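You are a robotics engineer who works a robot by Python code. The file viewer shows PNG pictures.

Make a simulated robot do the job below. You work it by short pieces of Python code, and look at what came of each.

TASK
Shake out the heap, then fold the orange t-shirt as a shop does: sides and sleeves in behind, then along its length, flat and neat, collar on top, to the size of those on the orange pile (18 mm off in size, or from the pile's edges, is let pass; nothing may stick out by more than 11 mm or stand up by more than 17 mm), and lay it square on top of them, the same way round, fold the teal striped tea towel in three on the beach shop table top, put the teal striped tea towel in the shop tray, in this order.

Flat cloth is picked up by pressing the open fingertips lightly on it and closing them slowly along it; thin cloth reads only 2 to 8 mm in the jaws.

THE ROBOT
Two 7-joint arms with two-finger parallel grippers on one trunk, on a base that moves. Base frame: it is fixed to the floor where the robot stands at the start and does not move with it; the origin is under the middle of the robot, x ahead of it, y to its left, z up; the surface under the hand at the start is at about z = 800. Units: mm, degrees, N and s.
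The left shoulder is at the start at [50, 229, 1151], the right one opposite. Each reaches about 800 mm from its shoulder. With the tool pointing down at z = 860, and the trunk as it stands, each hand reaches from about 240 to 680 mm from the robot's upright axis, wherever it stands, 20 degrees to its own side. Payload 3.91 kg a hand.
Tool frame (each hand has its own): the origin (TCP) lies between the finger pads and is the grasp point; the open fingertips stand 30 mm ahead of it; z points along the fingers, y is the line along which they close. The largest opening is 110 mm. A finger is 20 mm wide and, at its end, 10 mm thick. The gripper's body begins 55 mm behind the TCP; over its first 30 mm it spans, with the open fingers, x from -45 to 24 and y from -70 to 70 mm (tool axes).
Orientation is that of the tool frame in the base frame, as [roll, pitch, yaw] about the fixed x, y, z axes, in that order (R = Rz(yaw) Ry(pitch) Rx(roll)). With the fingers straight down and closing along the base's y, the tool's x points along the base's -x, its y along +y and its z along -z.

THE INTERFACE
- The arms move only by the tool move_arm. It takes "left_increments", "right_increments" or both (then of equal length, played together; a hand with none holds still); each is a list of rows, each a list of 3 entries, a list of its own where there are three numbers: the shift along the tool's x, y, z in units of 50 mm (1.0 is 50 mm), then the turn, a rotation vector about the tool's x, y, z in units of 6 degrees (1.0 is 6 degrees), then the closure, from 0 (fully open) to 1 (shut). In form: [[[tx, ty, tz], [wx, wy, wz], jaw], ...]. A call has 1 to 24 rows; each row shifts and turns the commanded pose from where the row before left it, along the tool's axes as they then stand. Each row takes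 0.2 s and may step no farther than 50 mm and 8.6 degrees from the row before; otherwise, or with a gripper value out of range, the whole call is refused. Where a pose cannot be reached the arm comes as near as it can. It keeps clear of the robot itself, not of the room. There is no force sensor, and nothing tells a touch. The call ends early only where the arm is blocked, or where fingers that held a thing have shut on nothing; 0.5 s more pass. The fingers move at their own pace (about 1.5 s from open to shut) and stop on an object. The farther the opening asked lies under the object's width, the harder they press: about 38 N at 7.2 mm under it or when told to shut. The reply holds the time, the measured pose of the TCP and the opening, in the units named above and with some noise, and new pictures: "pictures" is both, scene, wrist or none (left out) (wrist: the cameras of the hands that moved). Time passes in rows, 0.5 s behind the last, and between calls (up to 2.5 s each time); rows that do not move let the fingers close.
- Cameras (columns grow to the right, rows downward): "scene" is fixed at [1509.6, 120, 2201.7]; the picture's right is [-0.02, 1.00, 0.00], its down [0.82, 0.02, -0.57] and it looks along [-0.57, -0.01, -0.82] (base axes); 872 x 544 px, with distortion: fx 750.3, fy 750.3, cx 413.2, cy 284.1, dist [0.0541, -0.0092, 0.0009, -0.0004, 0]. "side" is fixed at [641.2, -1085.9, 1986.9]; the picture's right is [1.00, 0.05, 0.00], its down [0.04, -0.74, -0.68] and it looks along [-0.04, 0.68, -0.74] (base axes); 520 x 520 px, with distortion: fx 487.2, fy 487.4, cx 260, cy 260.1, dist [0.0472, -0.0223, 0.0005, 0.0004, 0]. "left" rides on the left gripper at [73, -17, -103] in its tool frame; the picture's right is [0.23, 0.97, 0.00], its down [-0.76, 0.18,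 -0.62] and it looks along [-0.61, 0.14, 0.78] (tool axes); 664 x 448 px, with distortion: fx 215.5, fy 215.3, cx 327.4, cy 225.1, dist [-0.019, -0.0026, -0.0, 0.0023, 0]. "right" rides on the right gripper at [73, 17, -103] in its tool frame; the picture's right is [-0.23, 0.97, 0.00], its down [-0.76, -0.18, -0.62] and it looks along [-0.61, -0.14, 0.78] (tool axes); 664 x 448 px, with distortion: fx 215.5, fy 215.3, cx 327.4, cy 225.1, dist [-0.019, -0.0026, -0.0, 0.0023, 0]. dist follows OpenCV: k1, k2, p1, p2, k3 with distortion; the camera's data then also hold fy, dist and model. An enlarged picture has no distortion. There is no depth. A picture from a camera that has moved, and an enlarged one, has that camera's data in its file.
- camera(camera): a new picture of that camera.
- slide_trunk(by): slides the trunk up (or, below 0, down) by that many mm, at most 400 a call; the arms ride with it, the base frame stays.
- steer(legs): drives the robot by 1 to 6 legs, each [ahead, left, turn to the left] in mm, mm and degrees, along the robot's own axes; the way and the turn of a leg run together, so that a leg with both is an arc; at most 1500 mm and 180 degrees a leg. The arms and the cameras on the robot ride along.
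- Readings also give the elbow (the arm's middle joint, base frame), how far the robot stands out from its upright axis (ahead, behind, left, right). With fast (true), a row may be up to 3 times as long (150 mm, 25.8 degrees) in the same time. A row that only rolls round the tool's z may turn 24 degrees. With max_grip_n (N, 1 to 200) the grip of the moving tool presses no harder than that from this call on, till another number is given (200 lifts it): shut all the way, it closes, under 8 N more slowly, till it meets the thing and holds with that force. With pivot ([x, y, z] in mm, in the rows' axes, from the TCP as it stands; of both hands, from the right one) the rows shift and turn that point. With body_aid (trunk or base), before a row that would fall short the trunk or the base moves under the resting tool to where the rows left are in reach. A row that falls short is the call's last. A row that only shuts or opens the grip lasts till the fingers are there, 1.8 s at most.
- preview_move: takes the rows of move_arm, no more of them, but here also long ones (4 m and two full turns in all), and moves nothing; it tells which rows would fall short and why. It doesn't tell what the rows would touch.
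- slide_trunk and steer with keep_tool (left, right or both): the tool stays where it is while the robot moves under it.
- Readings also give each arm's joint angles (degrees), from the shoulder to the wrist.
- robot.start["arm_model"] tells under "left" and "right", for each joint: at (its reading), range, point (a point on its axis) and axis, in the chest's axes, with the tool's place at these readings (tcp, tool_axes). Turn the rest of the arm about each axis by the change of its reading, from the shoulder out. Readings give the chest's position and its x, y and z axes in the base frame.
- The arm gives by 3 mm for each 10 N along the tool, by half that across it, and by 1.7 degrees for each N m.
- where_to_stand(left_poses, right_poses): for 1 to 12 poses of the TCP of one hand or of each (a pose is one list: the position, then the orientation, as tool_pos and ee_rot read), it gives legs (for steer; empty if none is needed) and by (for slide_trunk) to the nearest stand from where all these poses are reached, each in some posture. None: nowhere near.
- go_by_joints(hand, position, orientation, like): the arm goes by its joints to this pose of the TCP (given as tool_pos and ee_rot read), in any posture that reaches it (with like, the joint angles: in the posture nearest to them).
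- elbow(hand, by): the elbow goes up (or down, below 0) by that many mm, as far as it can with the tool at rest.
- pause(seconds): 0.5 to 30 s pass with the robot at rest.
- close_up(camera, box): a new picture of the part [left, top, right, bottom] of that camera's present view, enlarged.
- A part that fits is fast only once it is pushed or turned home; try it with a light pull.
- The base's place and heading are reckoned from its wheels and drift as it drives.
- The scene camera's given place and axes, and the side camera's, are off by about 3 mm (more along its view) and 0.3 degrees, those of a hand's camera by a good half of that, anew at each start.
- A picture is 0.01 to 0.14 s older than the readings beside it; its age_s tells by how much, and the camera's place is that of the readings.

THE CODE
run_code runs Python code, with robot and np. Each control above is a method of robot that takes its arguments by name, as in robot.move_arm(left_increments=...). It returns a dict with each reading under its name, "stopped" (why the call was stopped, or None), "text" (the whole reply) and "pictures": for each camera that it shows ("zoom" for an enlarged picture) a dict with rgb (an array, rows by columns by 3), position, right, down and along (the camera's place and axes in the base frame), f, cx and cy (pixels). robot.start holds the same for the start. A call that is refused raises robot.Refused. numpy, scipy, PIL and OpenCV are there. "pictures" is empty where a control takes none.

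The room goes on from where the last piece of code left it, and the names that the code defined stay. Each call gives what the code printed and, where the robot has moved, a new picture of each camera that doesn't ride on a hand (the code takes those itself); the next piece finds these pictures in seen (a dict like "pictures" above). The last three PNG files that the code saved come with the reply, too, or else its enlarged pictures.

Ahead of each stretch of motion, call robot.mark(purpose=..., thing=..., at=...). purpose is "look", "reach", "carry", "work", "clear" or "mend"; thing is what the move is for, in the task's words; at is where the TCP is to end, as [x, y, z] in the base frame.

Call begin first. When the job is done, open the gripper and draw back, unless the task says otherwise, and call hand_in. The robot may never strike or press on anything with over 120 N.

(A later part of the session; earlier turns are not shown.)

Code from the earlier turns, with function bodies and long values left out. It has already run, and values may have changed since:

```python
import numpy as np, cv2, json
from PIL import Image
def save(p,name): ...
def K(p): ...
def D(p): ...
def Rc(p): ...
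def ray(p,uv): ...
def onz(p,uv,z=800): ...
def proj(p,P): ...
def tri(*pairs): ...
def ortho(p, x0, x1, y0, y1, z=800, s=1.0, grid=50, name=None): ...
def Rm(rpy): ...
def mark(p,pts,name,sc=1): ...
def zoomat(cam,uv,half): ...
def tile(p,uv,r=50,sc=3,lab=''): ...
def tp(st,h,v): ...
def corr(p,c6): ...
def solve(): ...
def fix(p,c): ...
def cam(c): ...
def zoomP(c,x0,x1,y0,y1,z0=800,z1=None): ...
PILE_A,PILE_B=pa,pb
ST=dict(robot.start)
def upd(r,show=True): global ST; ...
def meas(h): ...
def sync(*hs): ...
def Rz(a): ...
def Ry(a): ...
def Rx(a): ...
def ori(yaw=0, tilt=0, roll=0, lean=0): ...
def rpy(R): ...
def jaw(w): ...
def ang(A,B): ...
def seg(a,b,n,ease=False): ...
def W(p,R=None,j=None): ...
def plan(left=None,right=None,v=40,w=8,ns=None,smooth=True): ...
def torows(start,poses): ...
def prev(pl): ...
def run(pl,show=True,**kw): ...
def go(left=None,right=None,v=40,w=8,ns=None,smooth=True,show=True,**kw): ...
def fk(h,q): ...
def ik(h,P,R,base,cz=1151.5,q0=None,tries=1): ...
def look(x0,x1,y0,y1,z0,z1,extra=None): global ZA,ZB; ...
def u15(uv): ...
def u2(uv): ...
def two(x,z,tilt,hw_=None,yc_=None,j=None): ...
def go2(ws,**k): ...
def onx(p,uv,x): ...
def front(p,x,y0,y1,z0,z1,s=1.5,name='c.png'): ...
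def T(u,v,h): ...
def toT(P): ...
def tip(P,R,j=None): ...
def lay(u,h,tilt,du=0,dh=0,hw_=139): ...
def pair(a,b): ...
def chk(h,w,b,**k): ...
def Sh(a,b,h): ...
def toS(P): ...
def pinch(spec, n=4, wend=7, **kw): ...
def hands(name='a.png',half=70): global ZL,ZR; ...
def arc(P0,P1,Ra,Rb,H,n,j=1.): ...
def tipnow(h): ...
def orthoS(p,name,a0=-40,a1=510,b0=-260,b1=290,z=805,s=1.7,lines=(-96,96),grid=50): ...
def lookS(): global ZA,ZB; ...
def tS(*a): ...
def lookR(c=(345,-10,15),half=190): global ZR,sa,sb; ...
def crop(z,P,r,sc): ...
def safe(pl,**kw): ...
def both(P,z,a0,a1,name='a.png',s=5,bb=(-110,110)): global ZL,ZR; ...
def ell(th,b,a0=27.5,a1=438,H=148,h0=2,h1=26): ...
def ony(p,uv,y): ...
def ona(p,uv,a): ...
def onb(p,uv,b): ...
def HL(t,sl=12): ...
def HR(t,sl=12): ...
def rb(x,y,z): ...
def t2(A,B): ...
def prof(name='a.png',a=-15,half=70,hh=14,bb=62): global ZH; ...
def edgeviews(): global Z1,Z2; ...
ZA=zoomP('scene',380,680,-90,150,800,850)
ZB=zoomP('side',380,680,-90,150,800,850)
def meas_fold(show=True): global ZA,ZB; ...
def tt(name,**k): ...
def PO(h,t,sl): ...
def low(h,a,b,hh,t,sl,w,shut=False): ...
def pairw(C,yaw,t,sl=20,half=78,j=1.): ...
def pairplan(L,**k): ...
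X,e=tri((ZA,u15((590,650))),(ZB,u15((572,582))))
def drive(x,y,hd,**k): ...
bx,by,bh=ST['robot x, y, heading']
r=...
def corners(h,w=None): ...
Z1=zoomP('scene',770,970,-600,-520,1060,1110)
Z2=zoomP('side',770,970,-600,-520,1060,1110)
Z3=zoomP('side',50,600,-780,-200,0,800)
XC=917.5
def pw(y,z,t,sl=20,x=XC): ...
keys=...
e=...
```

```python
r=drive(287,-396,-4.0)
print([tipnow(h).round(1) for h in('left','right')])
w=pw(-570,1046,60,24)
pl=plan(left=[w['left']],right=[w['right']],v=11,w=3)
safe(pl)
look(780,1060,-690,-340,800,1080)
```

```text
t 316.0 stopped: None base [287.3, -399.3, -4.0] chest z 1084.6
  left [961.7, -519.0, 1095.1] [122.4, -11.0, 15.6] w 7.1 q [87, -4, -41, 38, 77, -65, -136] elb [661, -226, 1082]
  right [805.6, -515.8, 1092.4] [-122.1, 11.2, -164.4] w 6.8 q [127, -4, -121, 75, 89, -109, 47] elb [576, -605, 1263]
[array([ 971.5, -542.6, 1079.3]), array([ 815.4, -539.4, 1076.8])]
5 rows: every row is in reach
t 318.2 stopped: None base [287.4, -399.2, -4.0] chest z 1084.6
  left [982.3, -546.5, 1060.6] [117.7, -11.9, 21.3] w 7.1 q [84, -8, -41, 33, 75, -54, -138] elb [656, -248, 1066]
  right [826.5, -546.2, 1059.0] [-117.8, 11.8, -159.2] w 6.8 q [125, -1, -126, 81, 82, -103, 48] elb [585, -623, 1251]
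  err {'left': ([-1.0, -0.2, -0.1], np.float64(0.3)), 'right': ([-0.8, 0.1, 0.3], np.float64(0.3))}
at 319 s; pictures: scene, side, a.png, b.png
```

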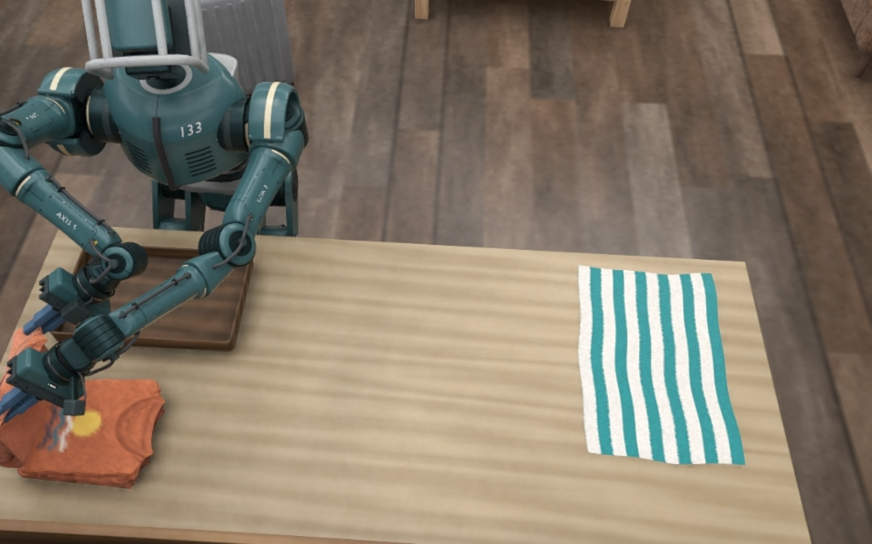

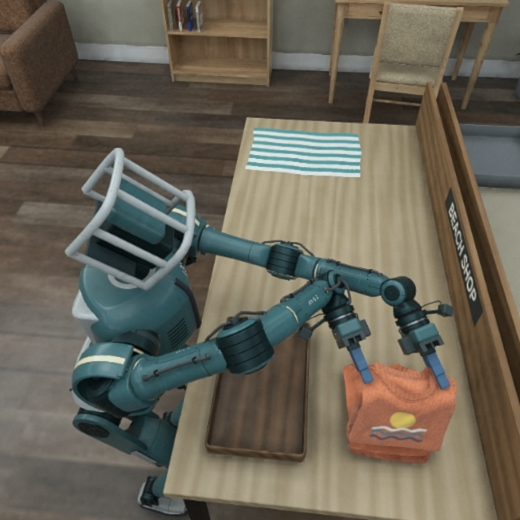

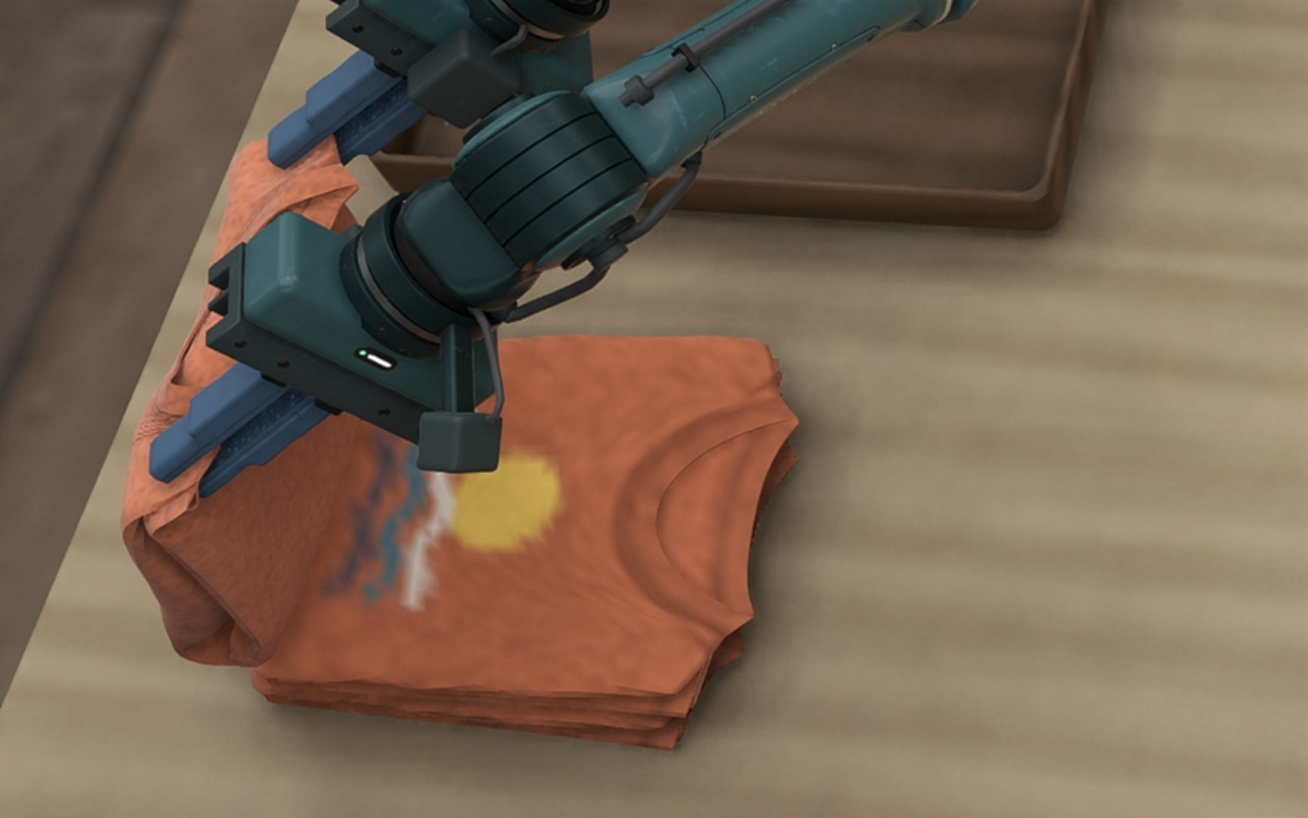

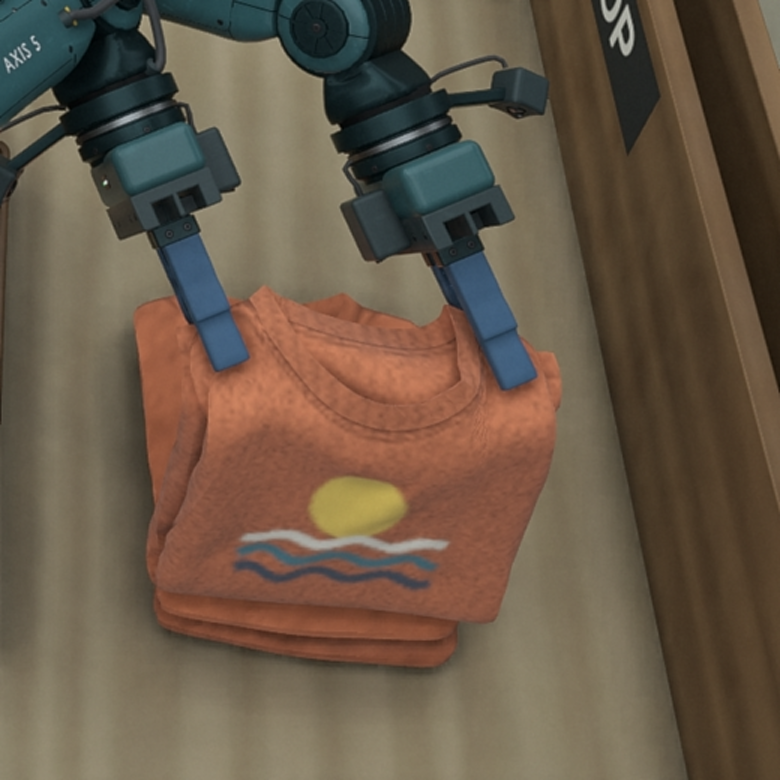

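```python
X,e=tri((ZA,u15((182,657))),(ZB,u15((497,620))));print('far bottom corner (print side)',X,e)
def onx(p,uv,x):
    d=ray(p,uv)[0];o=np.array(p['position'],float);return (o+d*(x-o[0])/d[0]).round(1)
print('loop',[onx(ZA,u15(uv),X[0]).tolist() for uv in((172,645),(215,664),(258,665),(274,650),(122,528))])
print('near bottom corner',onz(ZB,u15((158,592)),X[2]).round(1),'near side',onz(ZB,u15((147,555)),X[2]+5).round(1))
print('pile corners',onz(ZA,u15((252,675)),828).round(1),onz(ZA,u15((676,692)),833).round(1),onz(ZA,u15((768,345)),833).round(1),onz(ZB,u15((157,603)),828).round(1),onz(ZB,u15((457,632)),828).round(1))
Z1=zoomP('scene',990,1040,-680,-560,800,900);Image.fromarray(cv2.resize(Z1['rgb'],None,fx=1.2,fy=1.2,interpolation=cv2.INTER_CUBIC)).save('a.png')
Image.fromarray(np.hstack([ortho(PILE_A,790,1050,-660,-350,835,2,20,'tmp.png')*0+np.array(Image.open('tmp.png')),ortho(PILE_B,790,1050,-660,-350,835,2,20,'tmp.png')*0+np.array(Image.open('tmp.png'))])).save('b.png')
hands('c.png',200)
```

```text
far bottom corner (print side) [1017.6 -631.8  879.5] [0.2, 0.2]
loop [[1017.6, -630.0, 894.7], [1017.6, -619.9, 870.8], [1017.6, -599.2, 870.7], [1017.6, -583.0, 891.0], [1017.6, -589.7, 1032.9]]
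near bottom corner [ 816.7 -625.8  879.5] near side [ 810.8 -605.3  884.5]
pile corners [1006.9 -623.7  828. ] [1012.8 -410.4  833. ] [ 822.6 -405.6  833. ] [ 823.9 -611.4  828. ] [1008.8 -619.5  828. ]
at 319 s; pictures: tmp.png, b.png, c.png
```

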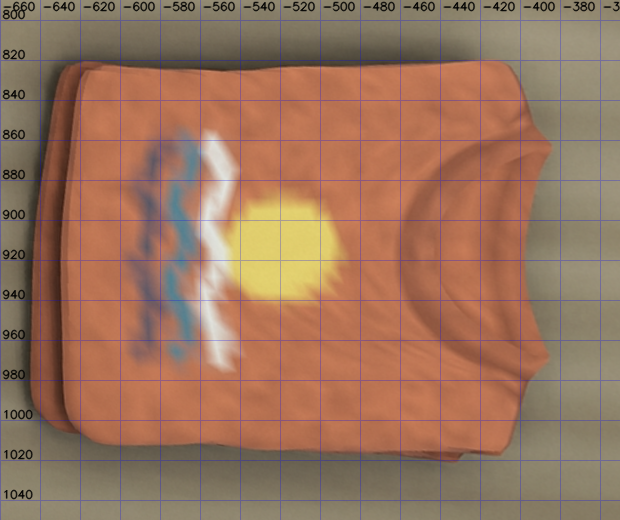

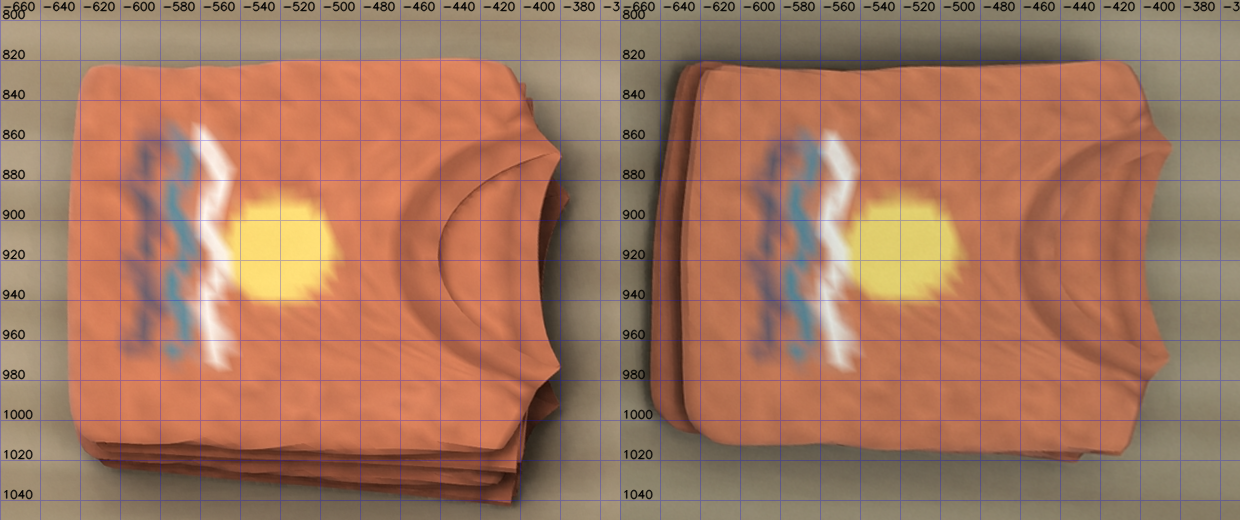

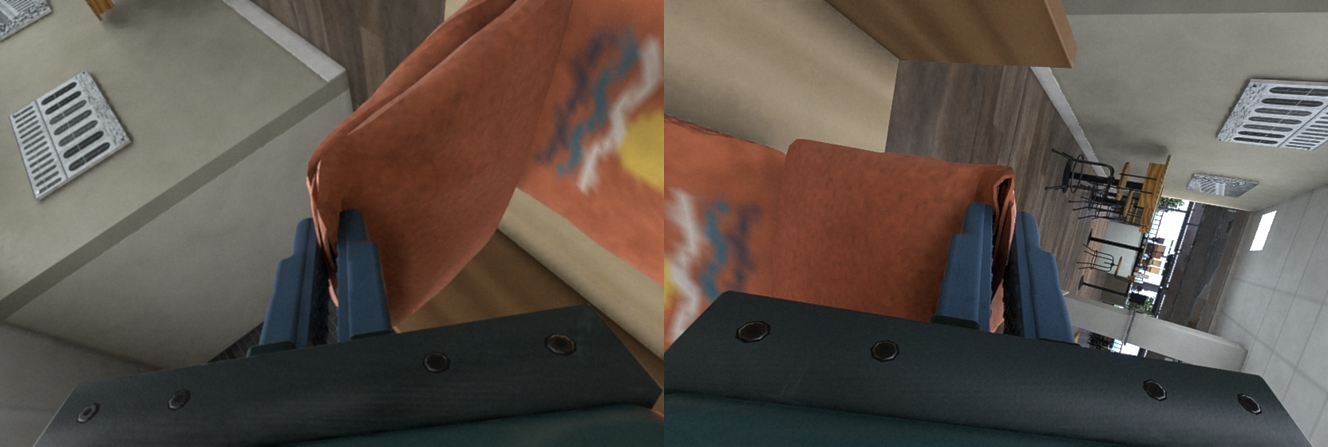

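```python
XC=918.5
L=[(-579,1034,60,24),(-586,1020,60,24)]
for r_,ph,t,sl in((170,13,60,24),(168,21,59,24),(165,30,57,23),(164,40,55,23),(166,50,52,22),(171,60,49,22),(178,69,46,21),(185,77,43,21),(190,82,41,21),(191,84.5,40,21)):
    L.append((-620+r_*np.sin(np.radians(ph)),845+r_*np.cos(np.radians(ph)),t,sl))
print(np.round(L).astype(int).tolist())
pl={'left':[],'right':[]}
for y,z,t,sl in L:
    w=pairw([XC,y,z],-90,t,sl)
    for h in pl:pl[h].append(w[h])
safe(pl)
look(780,1060,-670,-340,800,870)
hands('c.png',110)
```

```text
[[-579, 1034, 60, 24], [-586, 1020, 60, 24], [-582, 1011, 60, 24], [-560, 1002, 59, 24], [-538, 988, 57, 23], [-515, 971, 55, 23], [-493, 952, 52, 22], [-472, 930, 49, 22], [-454, 909, 46, 21], [-440, 887, 43, 21], [-432, 871, 41, 21], [-430, 863, 40, 21]]
12 rows: every row is in reach
t 321.8 stopped: None base [287.4, -399.2, -4.0] chest z 1085.6
  left [985.2, -411.5, 886.6] [138.2, -15.9, 13.8] w 7.1 q [69, 7, -46, 45, 69, -62, -148] elb [649, -167, 986]
  right [828.4, -411.5, 883.9] [-137.7, 15.9, -166.3] w 6.8 q [99, -17, -120, 58, 80, -95, 61] elb [619, -541, 1122]
  err {'left': ([-0.5, 0.4, 0.8], np.float64(0.1)), 'right': ([-1.3, 0.4, 0.1], np.float64(0.4))}
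at 324 s; pictures: scene, side, a.png, b.png, c.png
```

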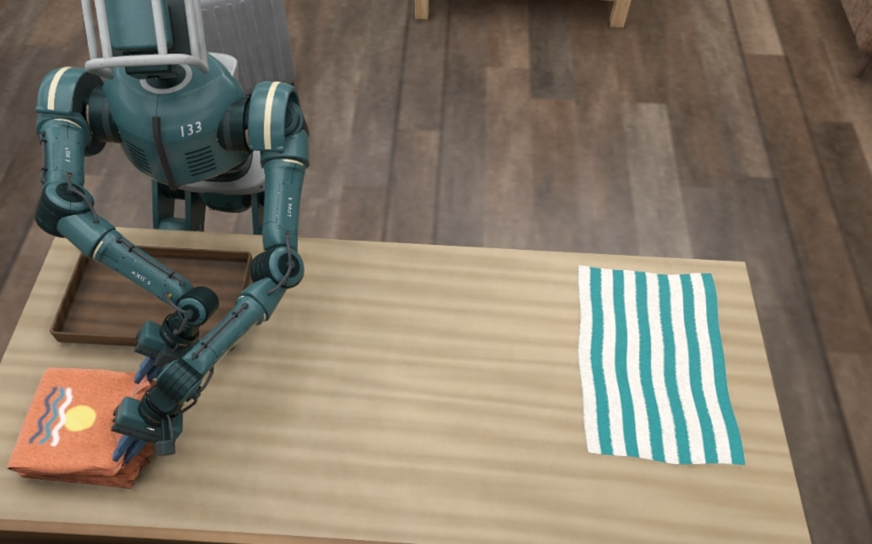

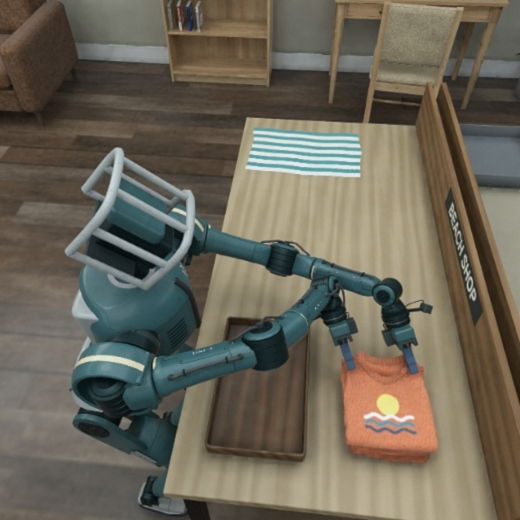

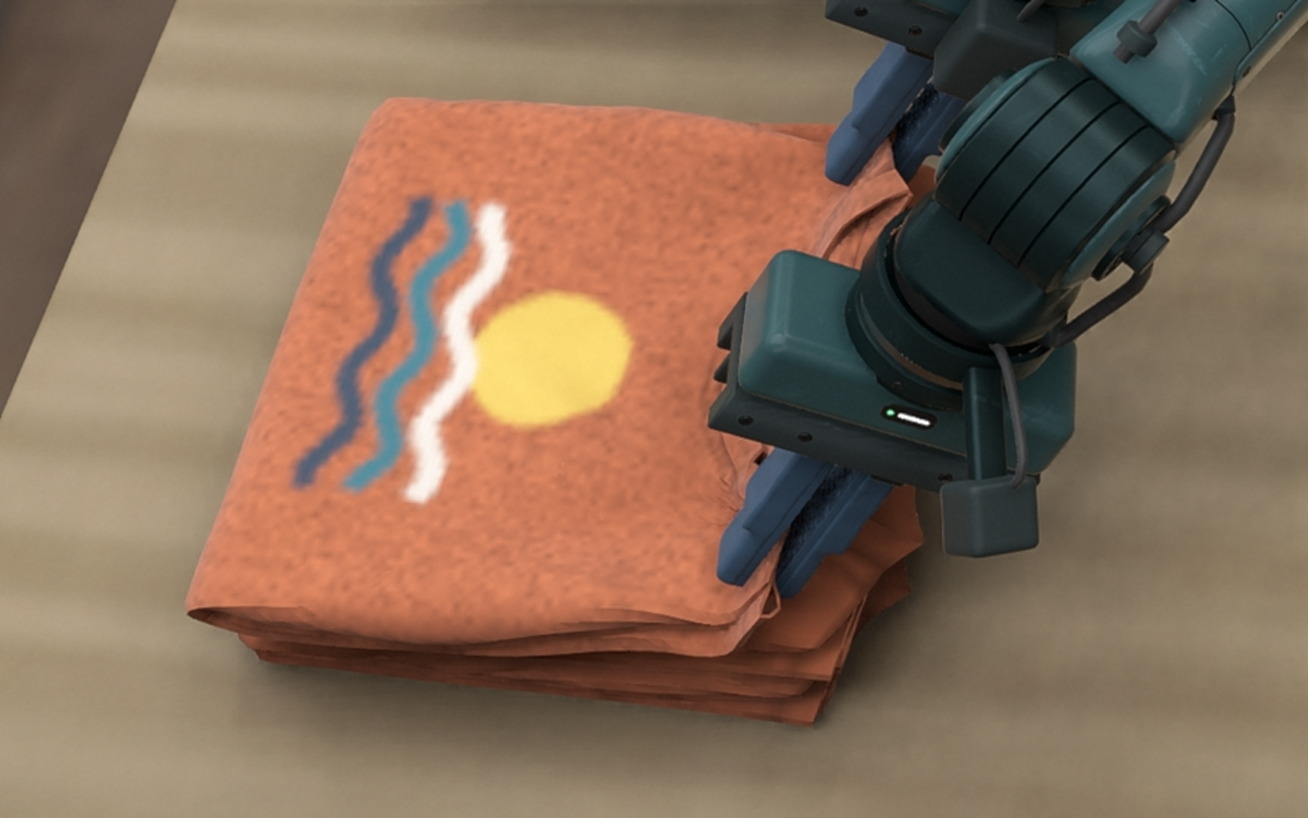

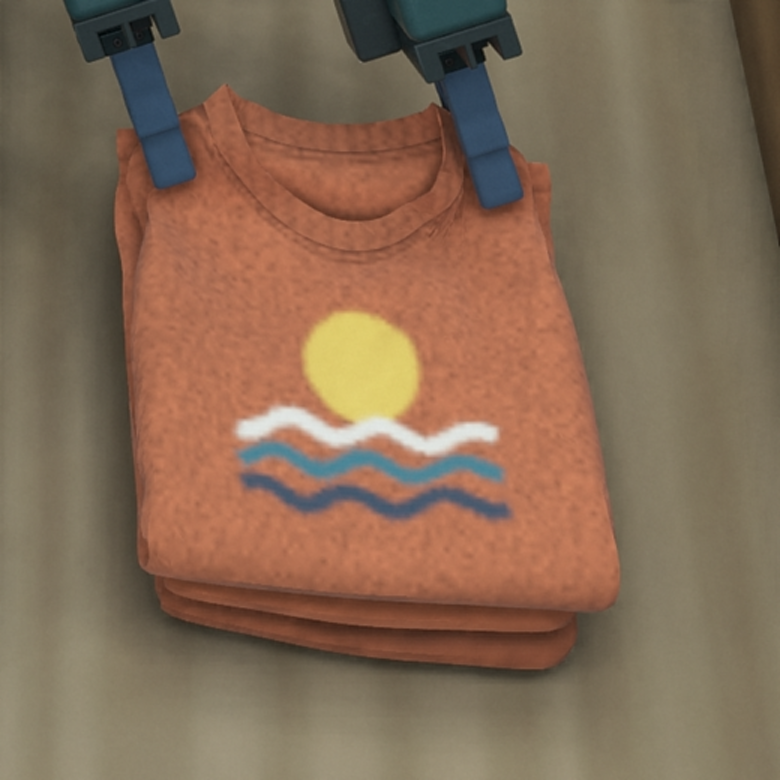

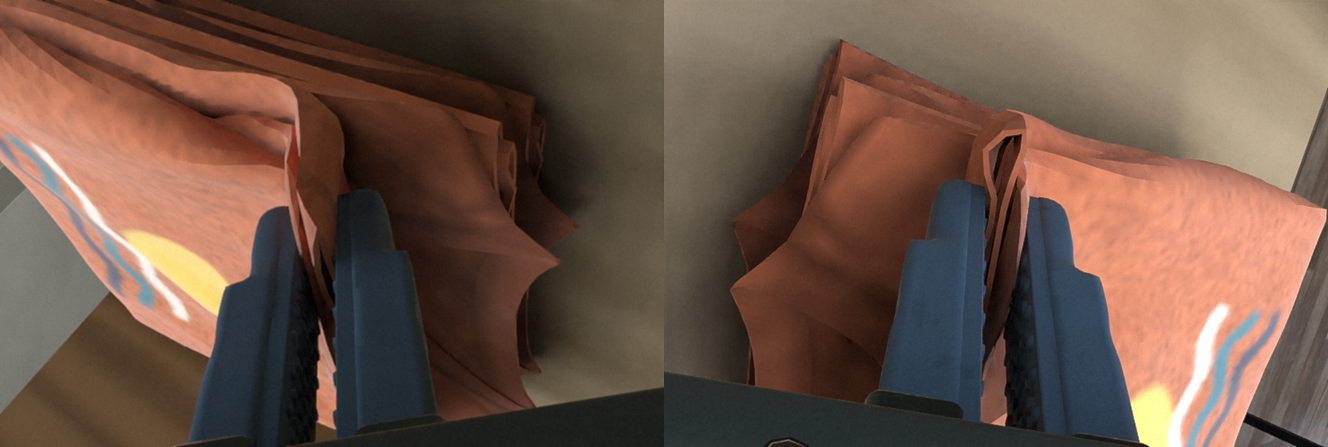

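```python
def sunc(A,B):
    out=[]
    for Z in(A,B):
        im=Z['rgb'].astype(float)+1;m=(im[...,0]>150)&(im[...,1]/im[...,0]>.78)&(im[...,2]/im[...,0]<.58)
        k,lab,st,cen=cv2.connectedComponentsWithStats(m.astype(np.uint8));i=1+np.argmax(st[1:,4]);out.append(cen[i])
    return tri((A,out[0]),(B,out[1]))
print('pile sun',sunc(PILE_A,PILE_B),'ours',sunc(ZA,ZB))
def t3(A,B):return tri((ZA,u15(A)),(ZB,u15(B)))
print('far fold corner',t3((188,610),(612,603)),'near fold corner',t3((386,100),(146,565)))
print('white ends',t3((490,205),(237,430)),t3((420,502),(497,433)))
def ov(zA=852,zB=852,name='a.png'):
    ims=[]
    for Z,z in((ZA,zA),(ZB,zB)):
        ortho(Z,790,1050,-660,-350,z,2.1,20,'tmp.png');im=np.array(Image.open('tmp.png'))
        P=np.array([[823,-619],[822,-560],[820,-440],[821,-410],[845,-397],[865,-381],[890,-388],[920,-391],[950,-388],[973,-381],[990,-398],[1015,-409],[1014,-500],[1010,-615],[990,-624],[920,-626],[850,-622]],float)
        cv2.polylines(im,[np.c_[(P[:,1]+660)*2.1,(P[:,0]-790)*2.1].round().astype(np.int32)],True,(0,255,0),1,cv2.LINE_AA);ims.append(im)
    Image.fromarray(np.hstack(ims)).save(name)
ov()
```

```text
pile sun (array([ 915. , -519.9,  835.2]), [0.5, 0.5]) ours (array([ 918.1, -520.9,  865.4]), [0.3, 0.3])
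far fold corner (array([1014.9, -624.6,  861.7]), [0.1, 0.1]) near fold corner (array([ 811.7, -616.5,  859.3]), [2.0, 2.0])
white ends (array([ 857.6, -557.8,  869.2]), [0.8, 0.8]) (array([ 975.2, -551.4,  867.4]), [0.0, 0.0])
at 324 s; pictures: tmp.png, a.png
```

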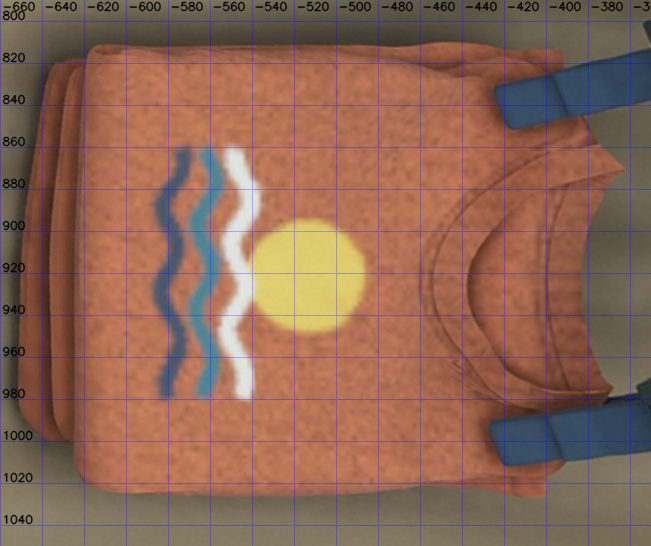

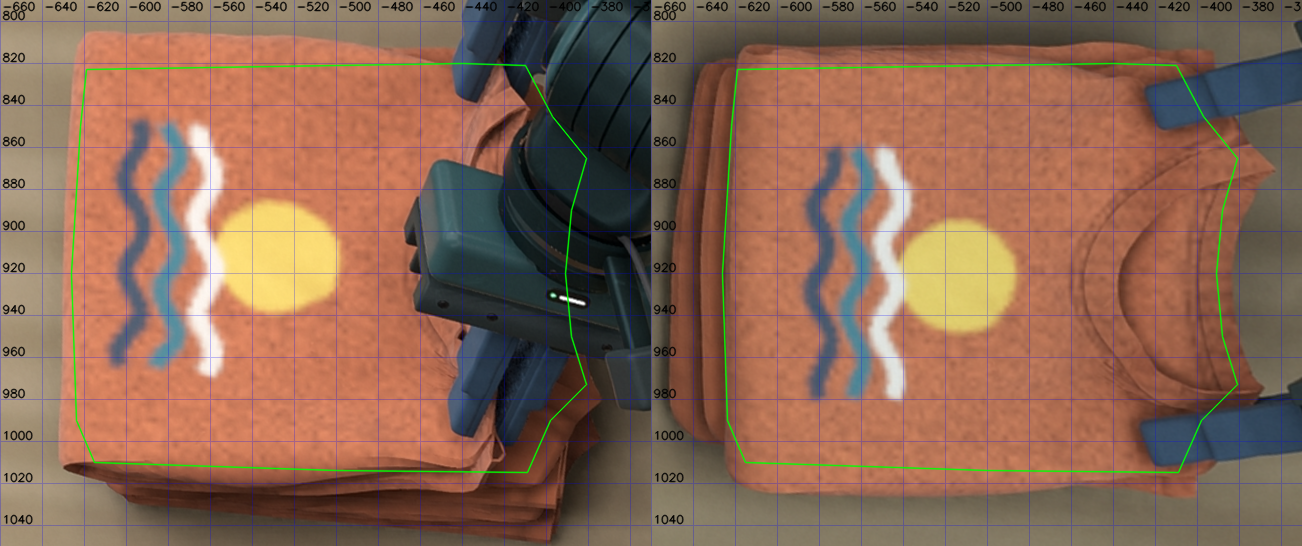

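```python
def lowp(h,x,y,z,t,sl,w,shut=False):
    R=ori(-90,t,-90 if h=='left' else 90,sl);n=np.array([0,-np.cos(np.radians(t)),np.sin(np.radians(t))])
    return tip(np.array([x,y,z+(1 if h=='left' else -1)])+n*w/2,R,1. if shut else jaw(w))
rows=((-426.5,854,41,7,1),(-425.5,849,42,7,1),(-425.5,848,42,14,0),(-425.5,848,42,24,0),(-424,848,42,30,0),(-416,848,41,33,0),(-404,848,39,35,0),(-390,849,36,36,0),(-376,852,33,36,0),(-366,862,30,36,0),(-360,884,27,34,0),(-358,912,24,30,0),(-358,935,22,26,0))
robot.mark(purpose="clear",thing="orange t-shirt (let go on the pile)",at=[990,-360,965])
pl={h:[lowp(h,x+min(2,i+1),y,z,t,21,w,s) for i,(y,z,t,w,s) in enumerate(rows)] for h,x in(('left',996.5),('right',840.5))}
safe(pl)
look(780,1060,-670,-340,800,870)
print(sunc(ZA,ZB))
hands('c.png',200)
```

```text
13 rows: every row is in reach
t 327.7 stopped: None base [287.4, -399.2, -4.0] chest z 1084.3
  left [986.7, -360.3, 966.7] [156.4, -19.3, 8.3] w 27.5 q [82, 10, -54, 45, 65, -78, -144] elb [664, -156, 1051]
  right [831.1, -359.6, 965.2] [-156.5, 19.5, -172.0] w 26.2 q [105, -14, -104, 57, 84, -93, 61] elb [615, -553, 1157]
  err {'left': ([-1.0, -0.7, -0.1], np.float64(0.2)), 'right': ([-0.6, -0.0, 0.4], np.float64(0.3))}
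(array([ 917.3, -498.8,  865. ]), [0.1, 0.1])
at 328 s; pictures: scene, side, a.png, b.png, c.png
```

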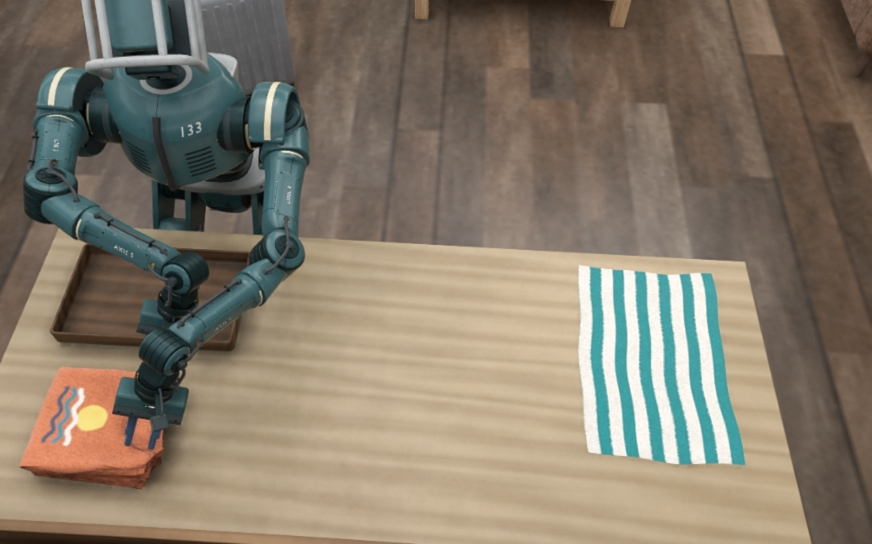

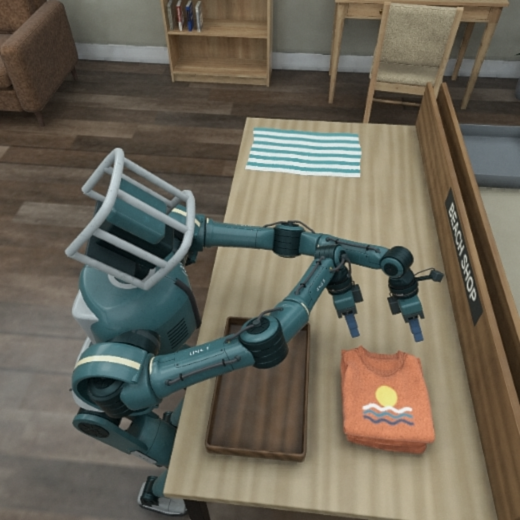

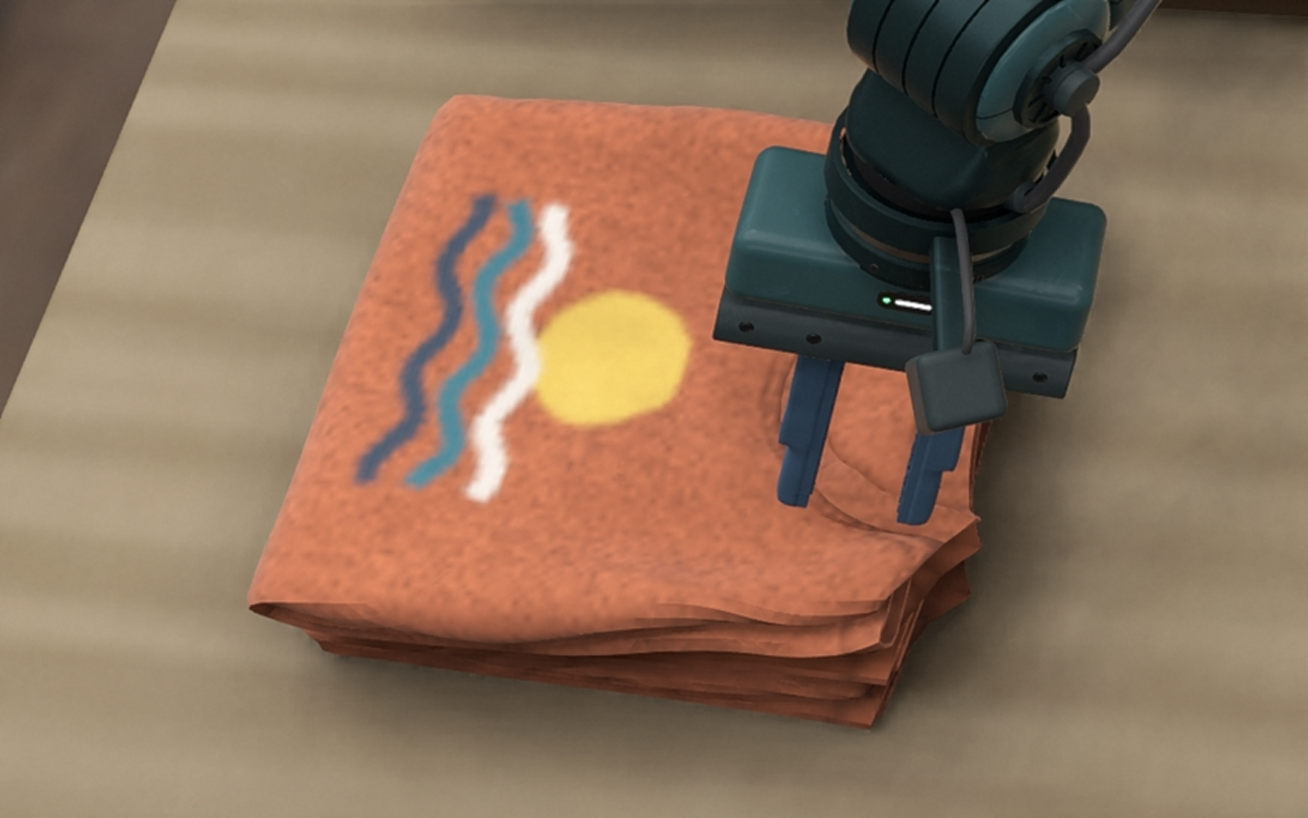

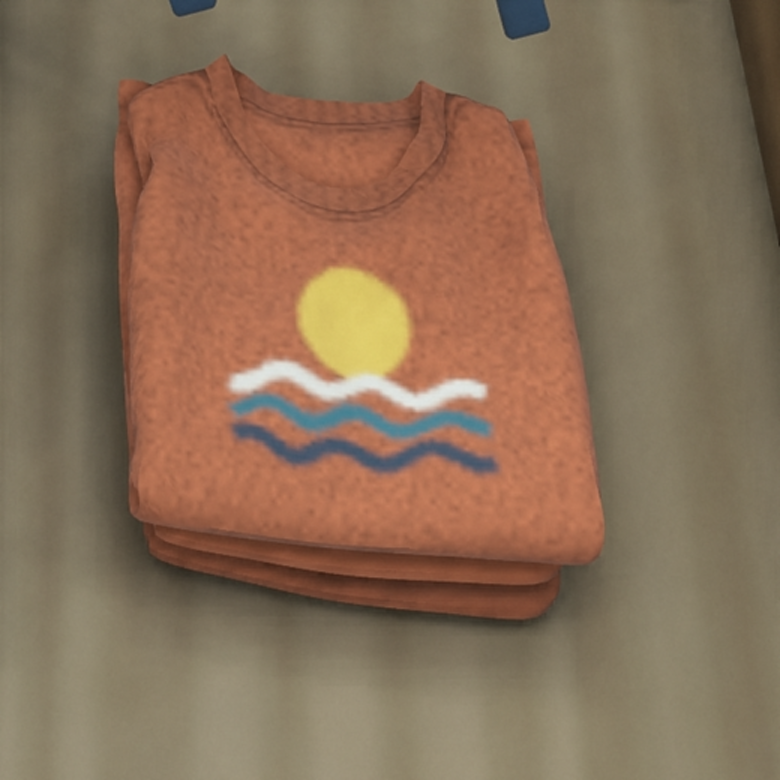

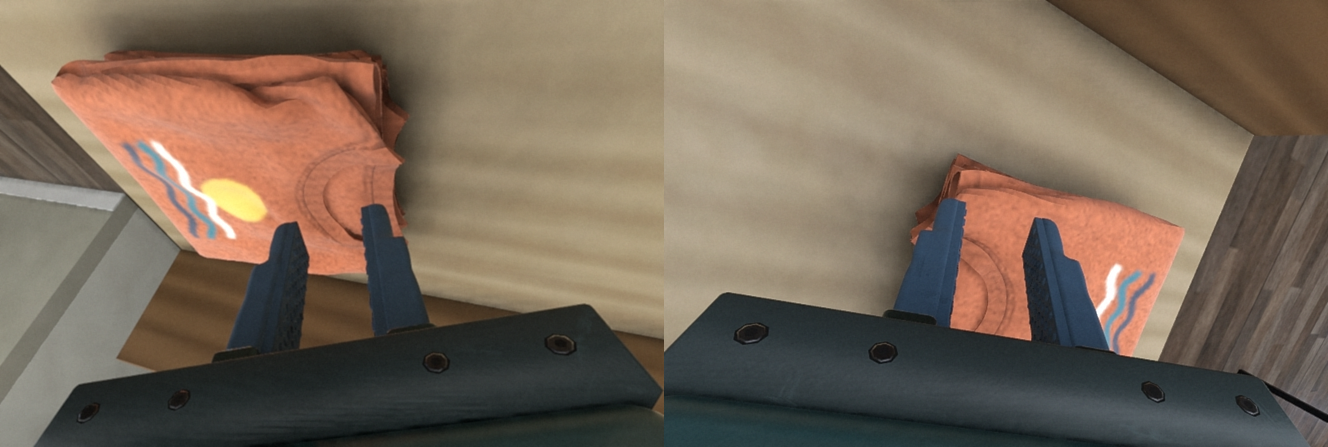

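```python
ZH={}
p=cam('right');ZH['right']=zoomat('right',proj(p,[850,-480,850])[0],135)
p=cam('left');ZH['left']=zoomat('left',proj(p,[1000,-470,850])[0],95)
print([np.round(ZH[h]['position']) for h in ZH])
Image.fromarray(np.vstack([cv2.resize(ZH[h]['rgb'],None,fx=1.6,fy=1.6,interpolation=cv2.INTER_CUBIC) for h in ZH])).save('a.png')
Z1=zoomP('scene',985,1030,-620,-350,800,875);Image.fromarray(cv2.resize(Z1['rgb'],None,fx=1.5,fy=1.5,interpolation=cv2.INTER_CUBIC)).save('b.png')
Z2=zoomP('side',805,1025,-610,-355,800,870);Image.fromarray(cv2.resize(Z2['rgb'],None,fx=2,fy=2,interpolation=cv2.INTER_CUBIC)).save('c.png')
```

```text
[array([ 726., -317., 1023.]), array([1016., -298., 1074.])]
at 328 s; pictures: a.png, b.png, c.png
```

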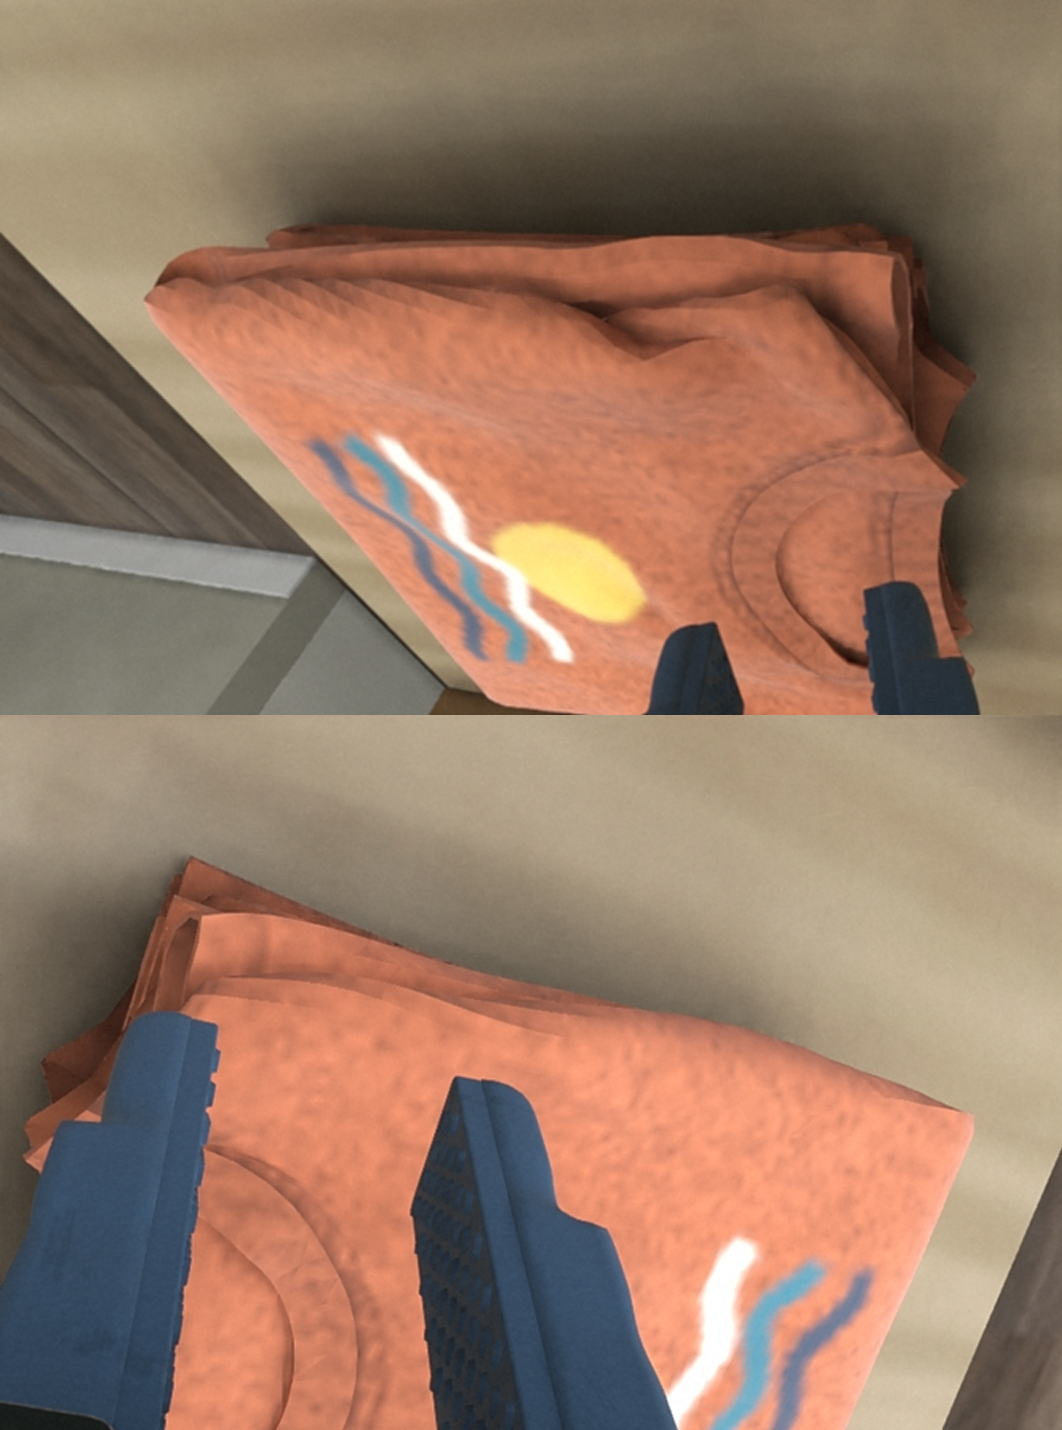

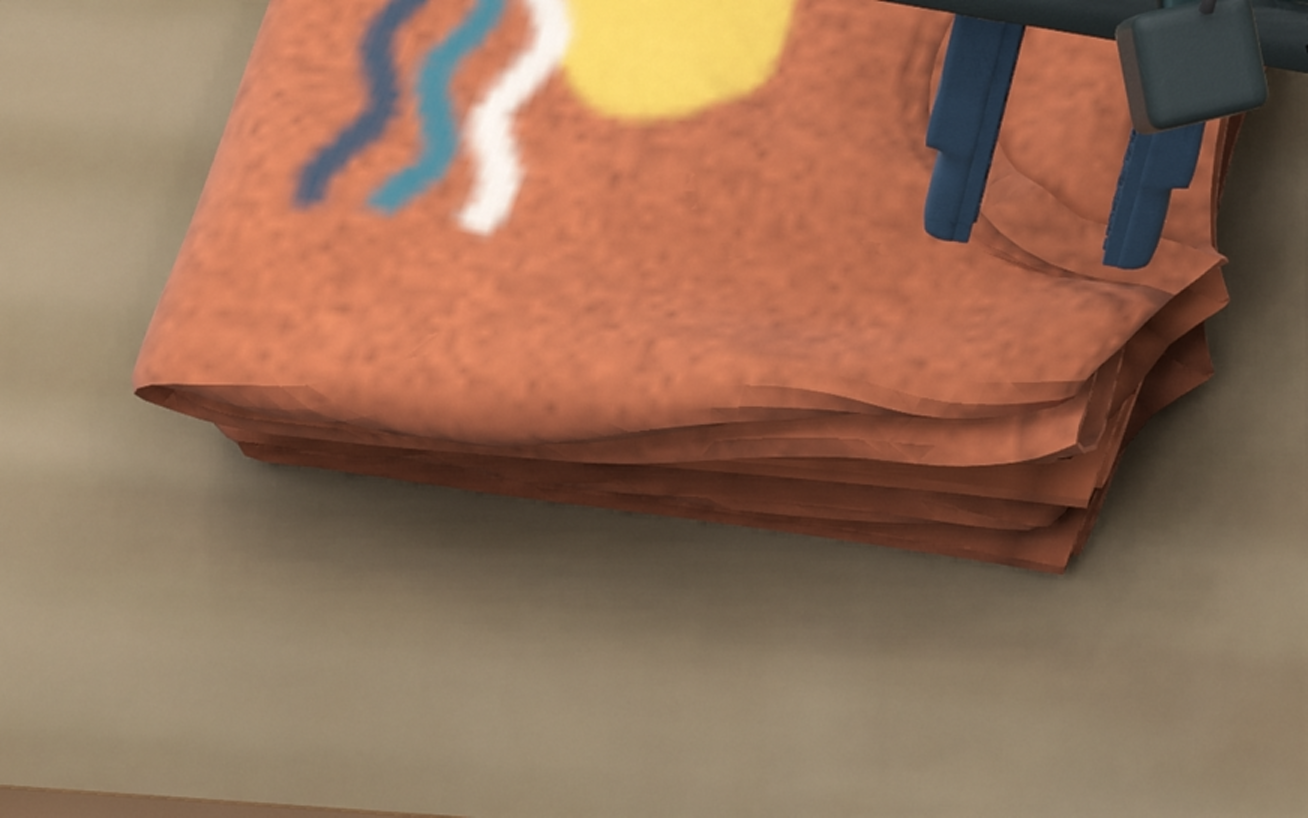

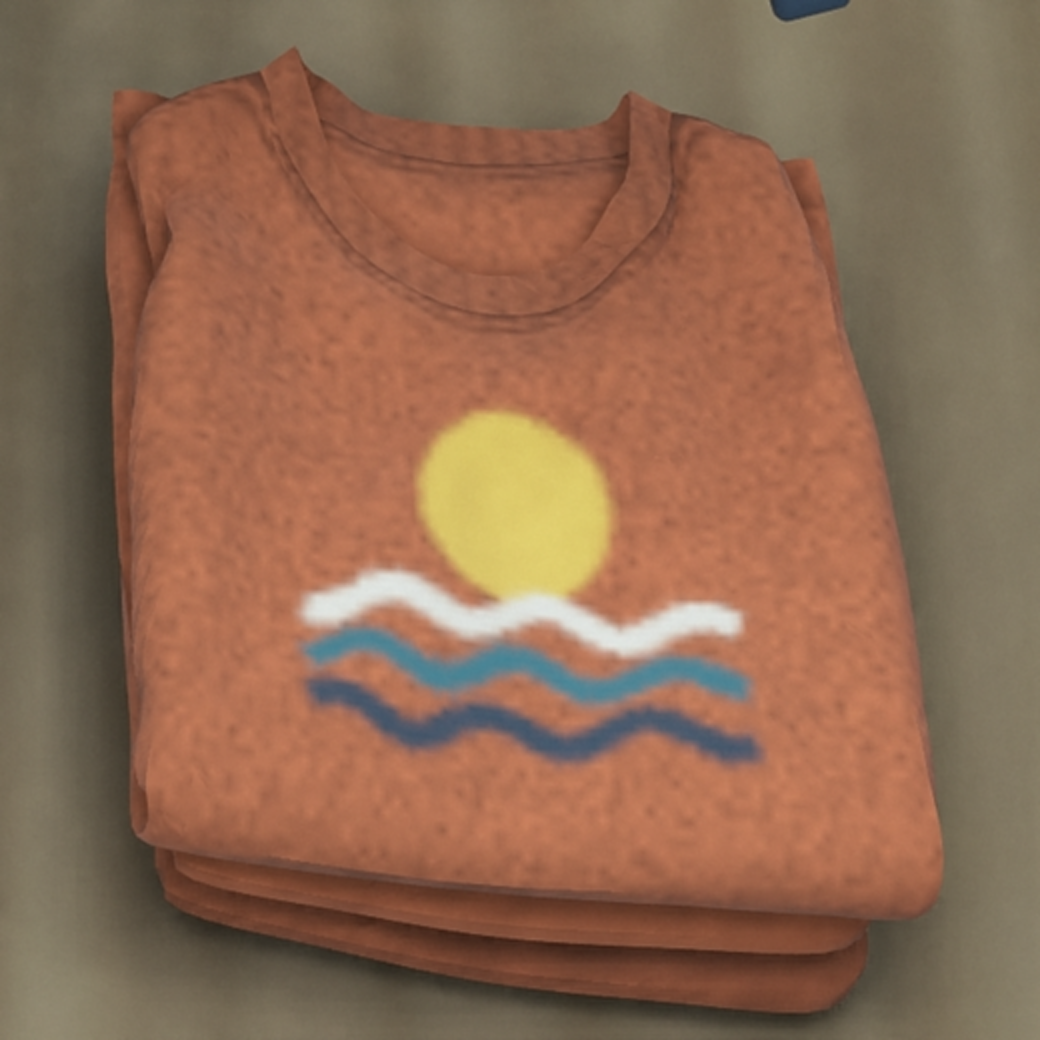

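```python
def t4(name,**k):
    L=[]
    for c,uv in k.items():
        uv=np.array(uv,float)
        if c=='R':L.append((ZH['right'],(uv+.5)/1.6-.5))
        if c=='L':L.append((ZH['left'],(uv-[0,717]+.5)/1.6-.5))
        if c=='A':L.append((Z1,u15(uv)))
        if c=='B':L.append((Z2,u2(uv)))
        if c=='S':L.append((ZA,u15(uv)))
    X,e=tri(*L);print(name,X,e)
t4('white far (fixed)',A=(477,230),B=(741,622));t4('white far +L',A=(477,230),B=(741,622),L=(745,1240));t4('white near',S=(556,206),B=(303,610));t4('white near+R',S=(556,206),B=(303,610),R=(380,437))
t4('near hem corner',B=(114,90),R=(897,255));t4('far hem corner',B=(812,158),A=(1082,448));t4('far hem corner+L',B=(812,158),A=(1082,448),L=(198,916))
t4('near tip',B=(296,47),R=(960,487));t4('far tip',B=(631,91),A=(1226,260))
t4('near shoulder',B=(130,135),R=(800,290));t4('far shoulder',B=(778,155),A=(1090,380));t4('far fold',B=(935,900),A=(135,392));t4('near fold',B=(145,835),R=(147,299))
t4('pile top far corner',A=(1088,505),L=(172,895));t4('pile low far corner',A=(1065,572),L=(190,857));t4('pile far tip',A=(1228,300),L=(25,1128))
from scipy import ndimage as ndi
def hmap(A,B,x0,x1,y0,y1,zs,s=1.5,win=9):
    sc=[]
    for z in zs:
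        o=[]
        for Z in(A,B):
            g=ortho(Z,x0,x1,y0,y1,z,s,0).astype(float).mean(2);g=ndi.gaussian_filter(g,1.0*s)-ndi.gaussian_filter(g,3.5*s);o.append(g/np.sqrt(ndi.gaussian_filter(g*g,3*s)+.3))
        G=lambda v:ndi.gaussian_filter(v,win*s*.6)
        sc.append(G(o[0]*o[1])/np.sqrt(G(o[0]**2)*G(o[1]**2)+1e-6))
    sc=ndi.gaussian_filter1d(np.array(sc),.7,axis=0);return np.array(zs)[sc.argmax(0)],sc.max(0)
SA_=zoomP('scene',805,1025,-610,-355,830,875)
H,Cf=hmap(SA_,Z2,810,1025,-605,-360,np.arange(835,882,1.))
print('x\\y ',' '.join(f'{y:5d}' for y in range(-595,-365,20)))
for x in range(822,1020,16):print(x,' ',' '.join((f'{H[int((x-810)*1.5),int((y+605)*1.5)]-835:4.0f}'+('' if Cf[int((x-810)*1.5),int((y+605)*1.5)]>.4 else '?')).ljust(5) for y in range(-595,-365,20)))
```

```text
white far (fixed) [ 973.5 -531.   867.2] [0.1, 0.1]
white far +L [ 973.6 -531.4  868.3] [0.8, 0.5, 0.8]
white near [ 856.6 -534.2  867. ] [0.5, 0.5]
white near+R [ 856.5 -535.   869.3] [2.0, 0.8, 1.7]
near hem corner [ 815.8 -369.2  861.2] [0.3, 0.3]
far hem corner [1020.  -378.3  855.8] [0.3, 0.3]
far hem corner+L [1019.4 -379.2  856.8] [0.4, 1.4, 1.6]
near tip [ 868.4 -357.3  869.5] [0.5, 0.5]
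far tip [ 971.  -355.4  851.9] [0.1, 0.1]
near shoulder [ 818.3 -388.7  867.9] [0.1, 0.1]
far shoulder [1006.9 -379.4  860.6] [1.9, 1.9]
far fold [1013.6 -602.9  862.2] [0.3, 0.3]
near fold [ 813.  -595.9  862.3] [2.5, 2.5]
pile top far corner [1022.  -386.9  822. ] [0.6, 0.6]
pile low far corner [1031.3 -396.8  801. ] [0.8, 0.8]
pile far tip [ 968.6 -364.5  819.5] [0.3, 0.3]
x\y   -595  -575  -555  -535  -515  -495  -475  -455  -435  -415  -395  -375
822     32?   38    38    38    38?   39?   29    34    36?   42?   20?   16 
838     23?   37    35    35    34    38    37    41?   35?   33    18?    6?
854     23    37    36    32    31    30    31    23?   33?   22?   41?   17?
870     23    35    37    34    32    28    26?   20?   35?   25?   46?    7?
886      0?   33    35    34    33    30    26?   15    11?    5?    9?   37?
902     31    31    32    33    32    30    31    19?    6?   19?    3?    6?
918     32    32    31    30    29    22?   30    28?   13    19?   16?   35 
934     33?   34    33    29    29    30    28    29    17?   19    18    34 
950     31    38    35    31    30    31    32    31    11?   23?   18    10?
966     36    39    37    32    30    30    30    30    28    34?   25    12?
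982     34    39    37    35    32    29    27    26    25    25    24    31?
998     37    37    36    36    35    33    33    33     0?   29    30    24 
1014     35    36    28    35    35    36    36    33    33    27    25     6?
at 328 s; pictures: 715_zoom.png
```

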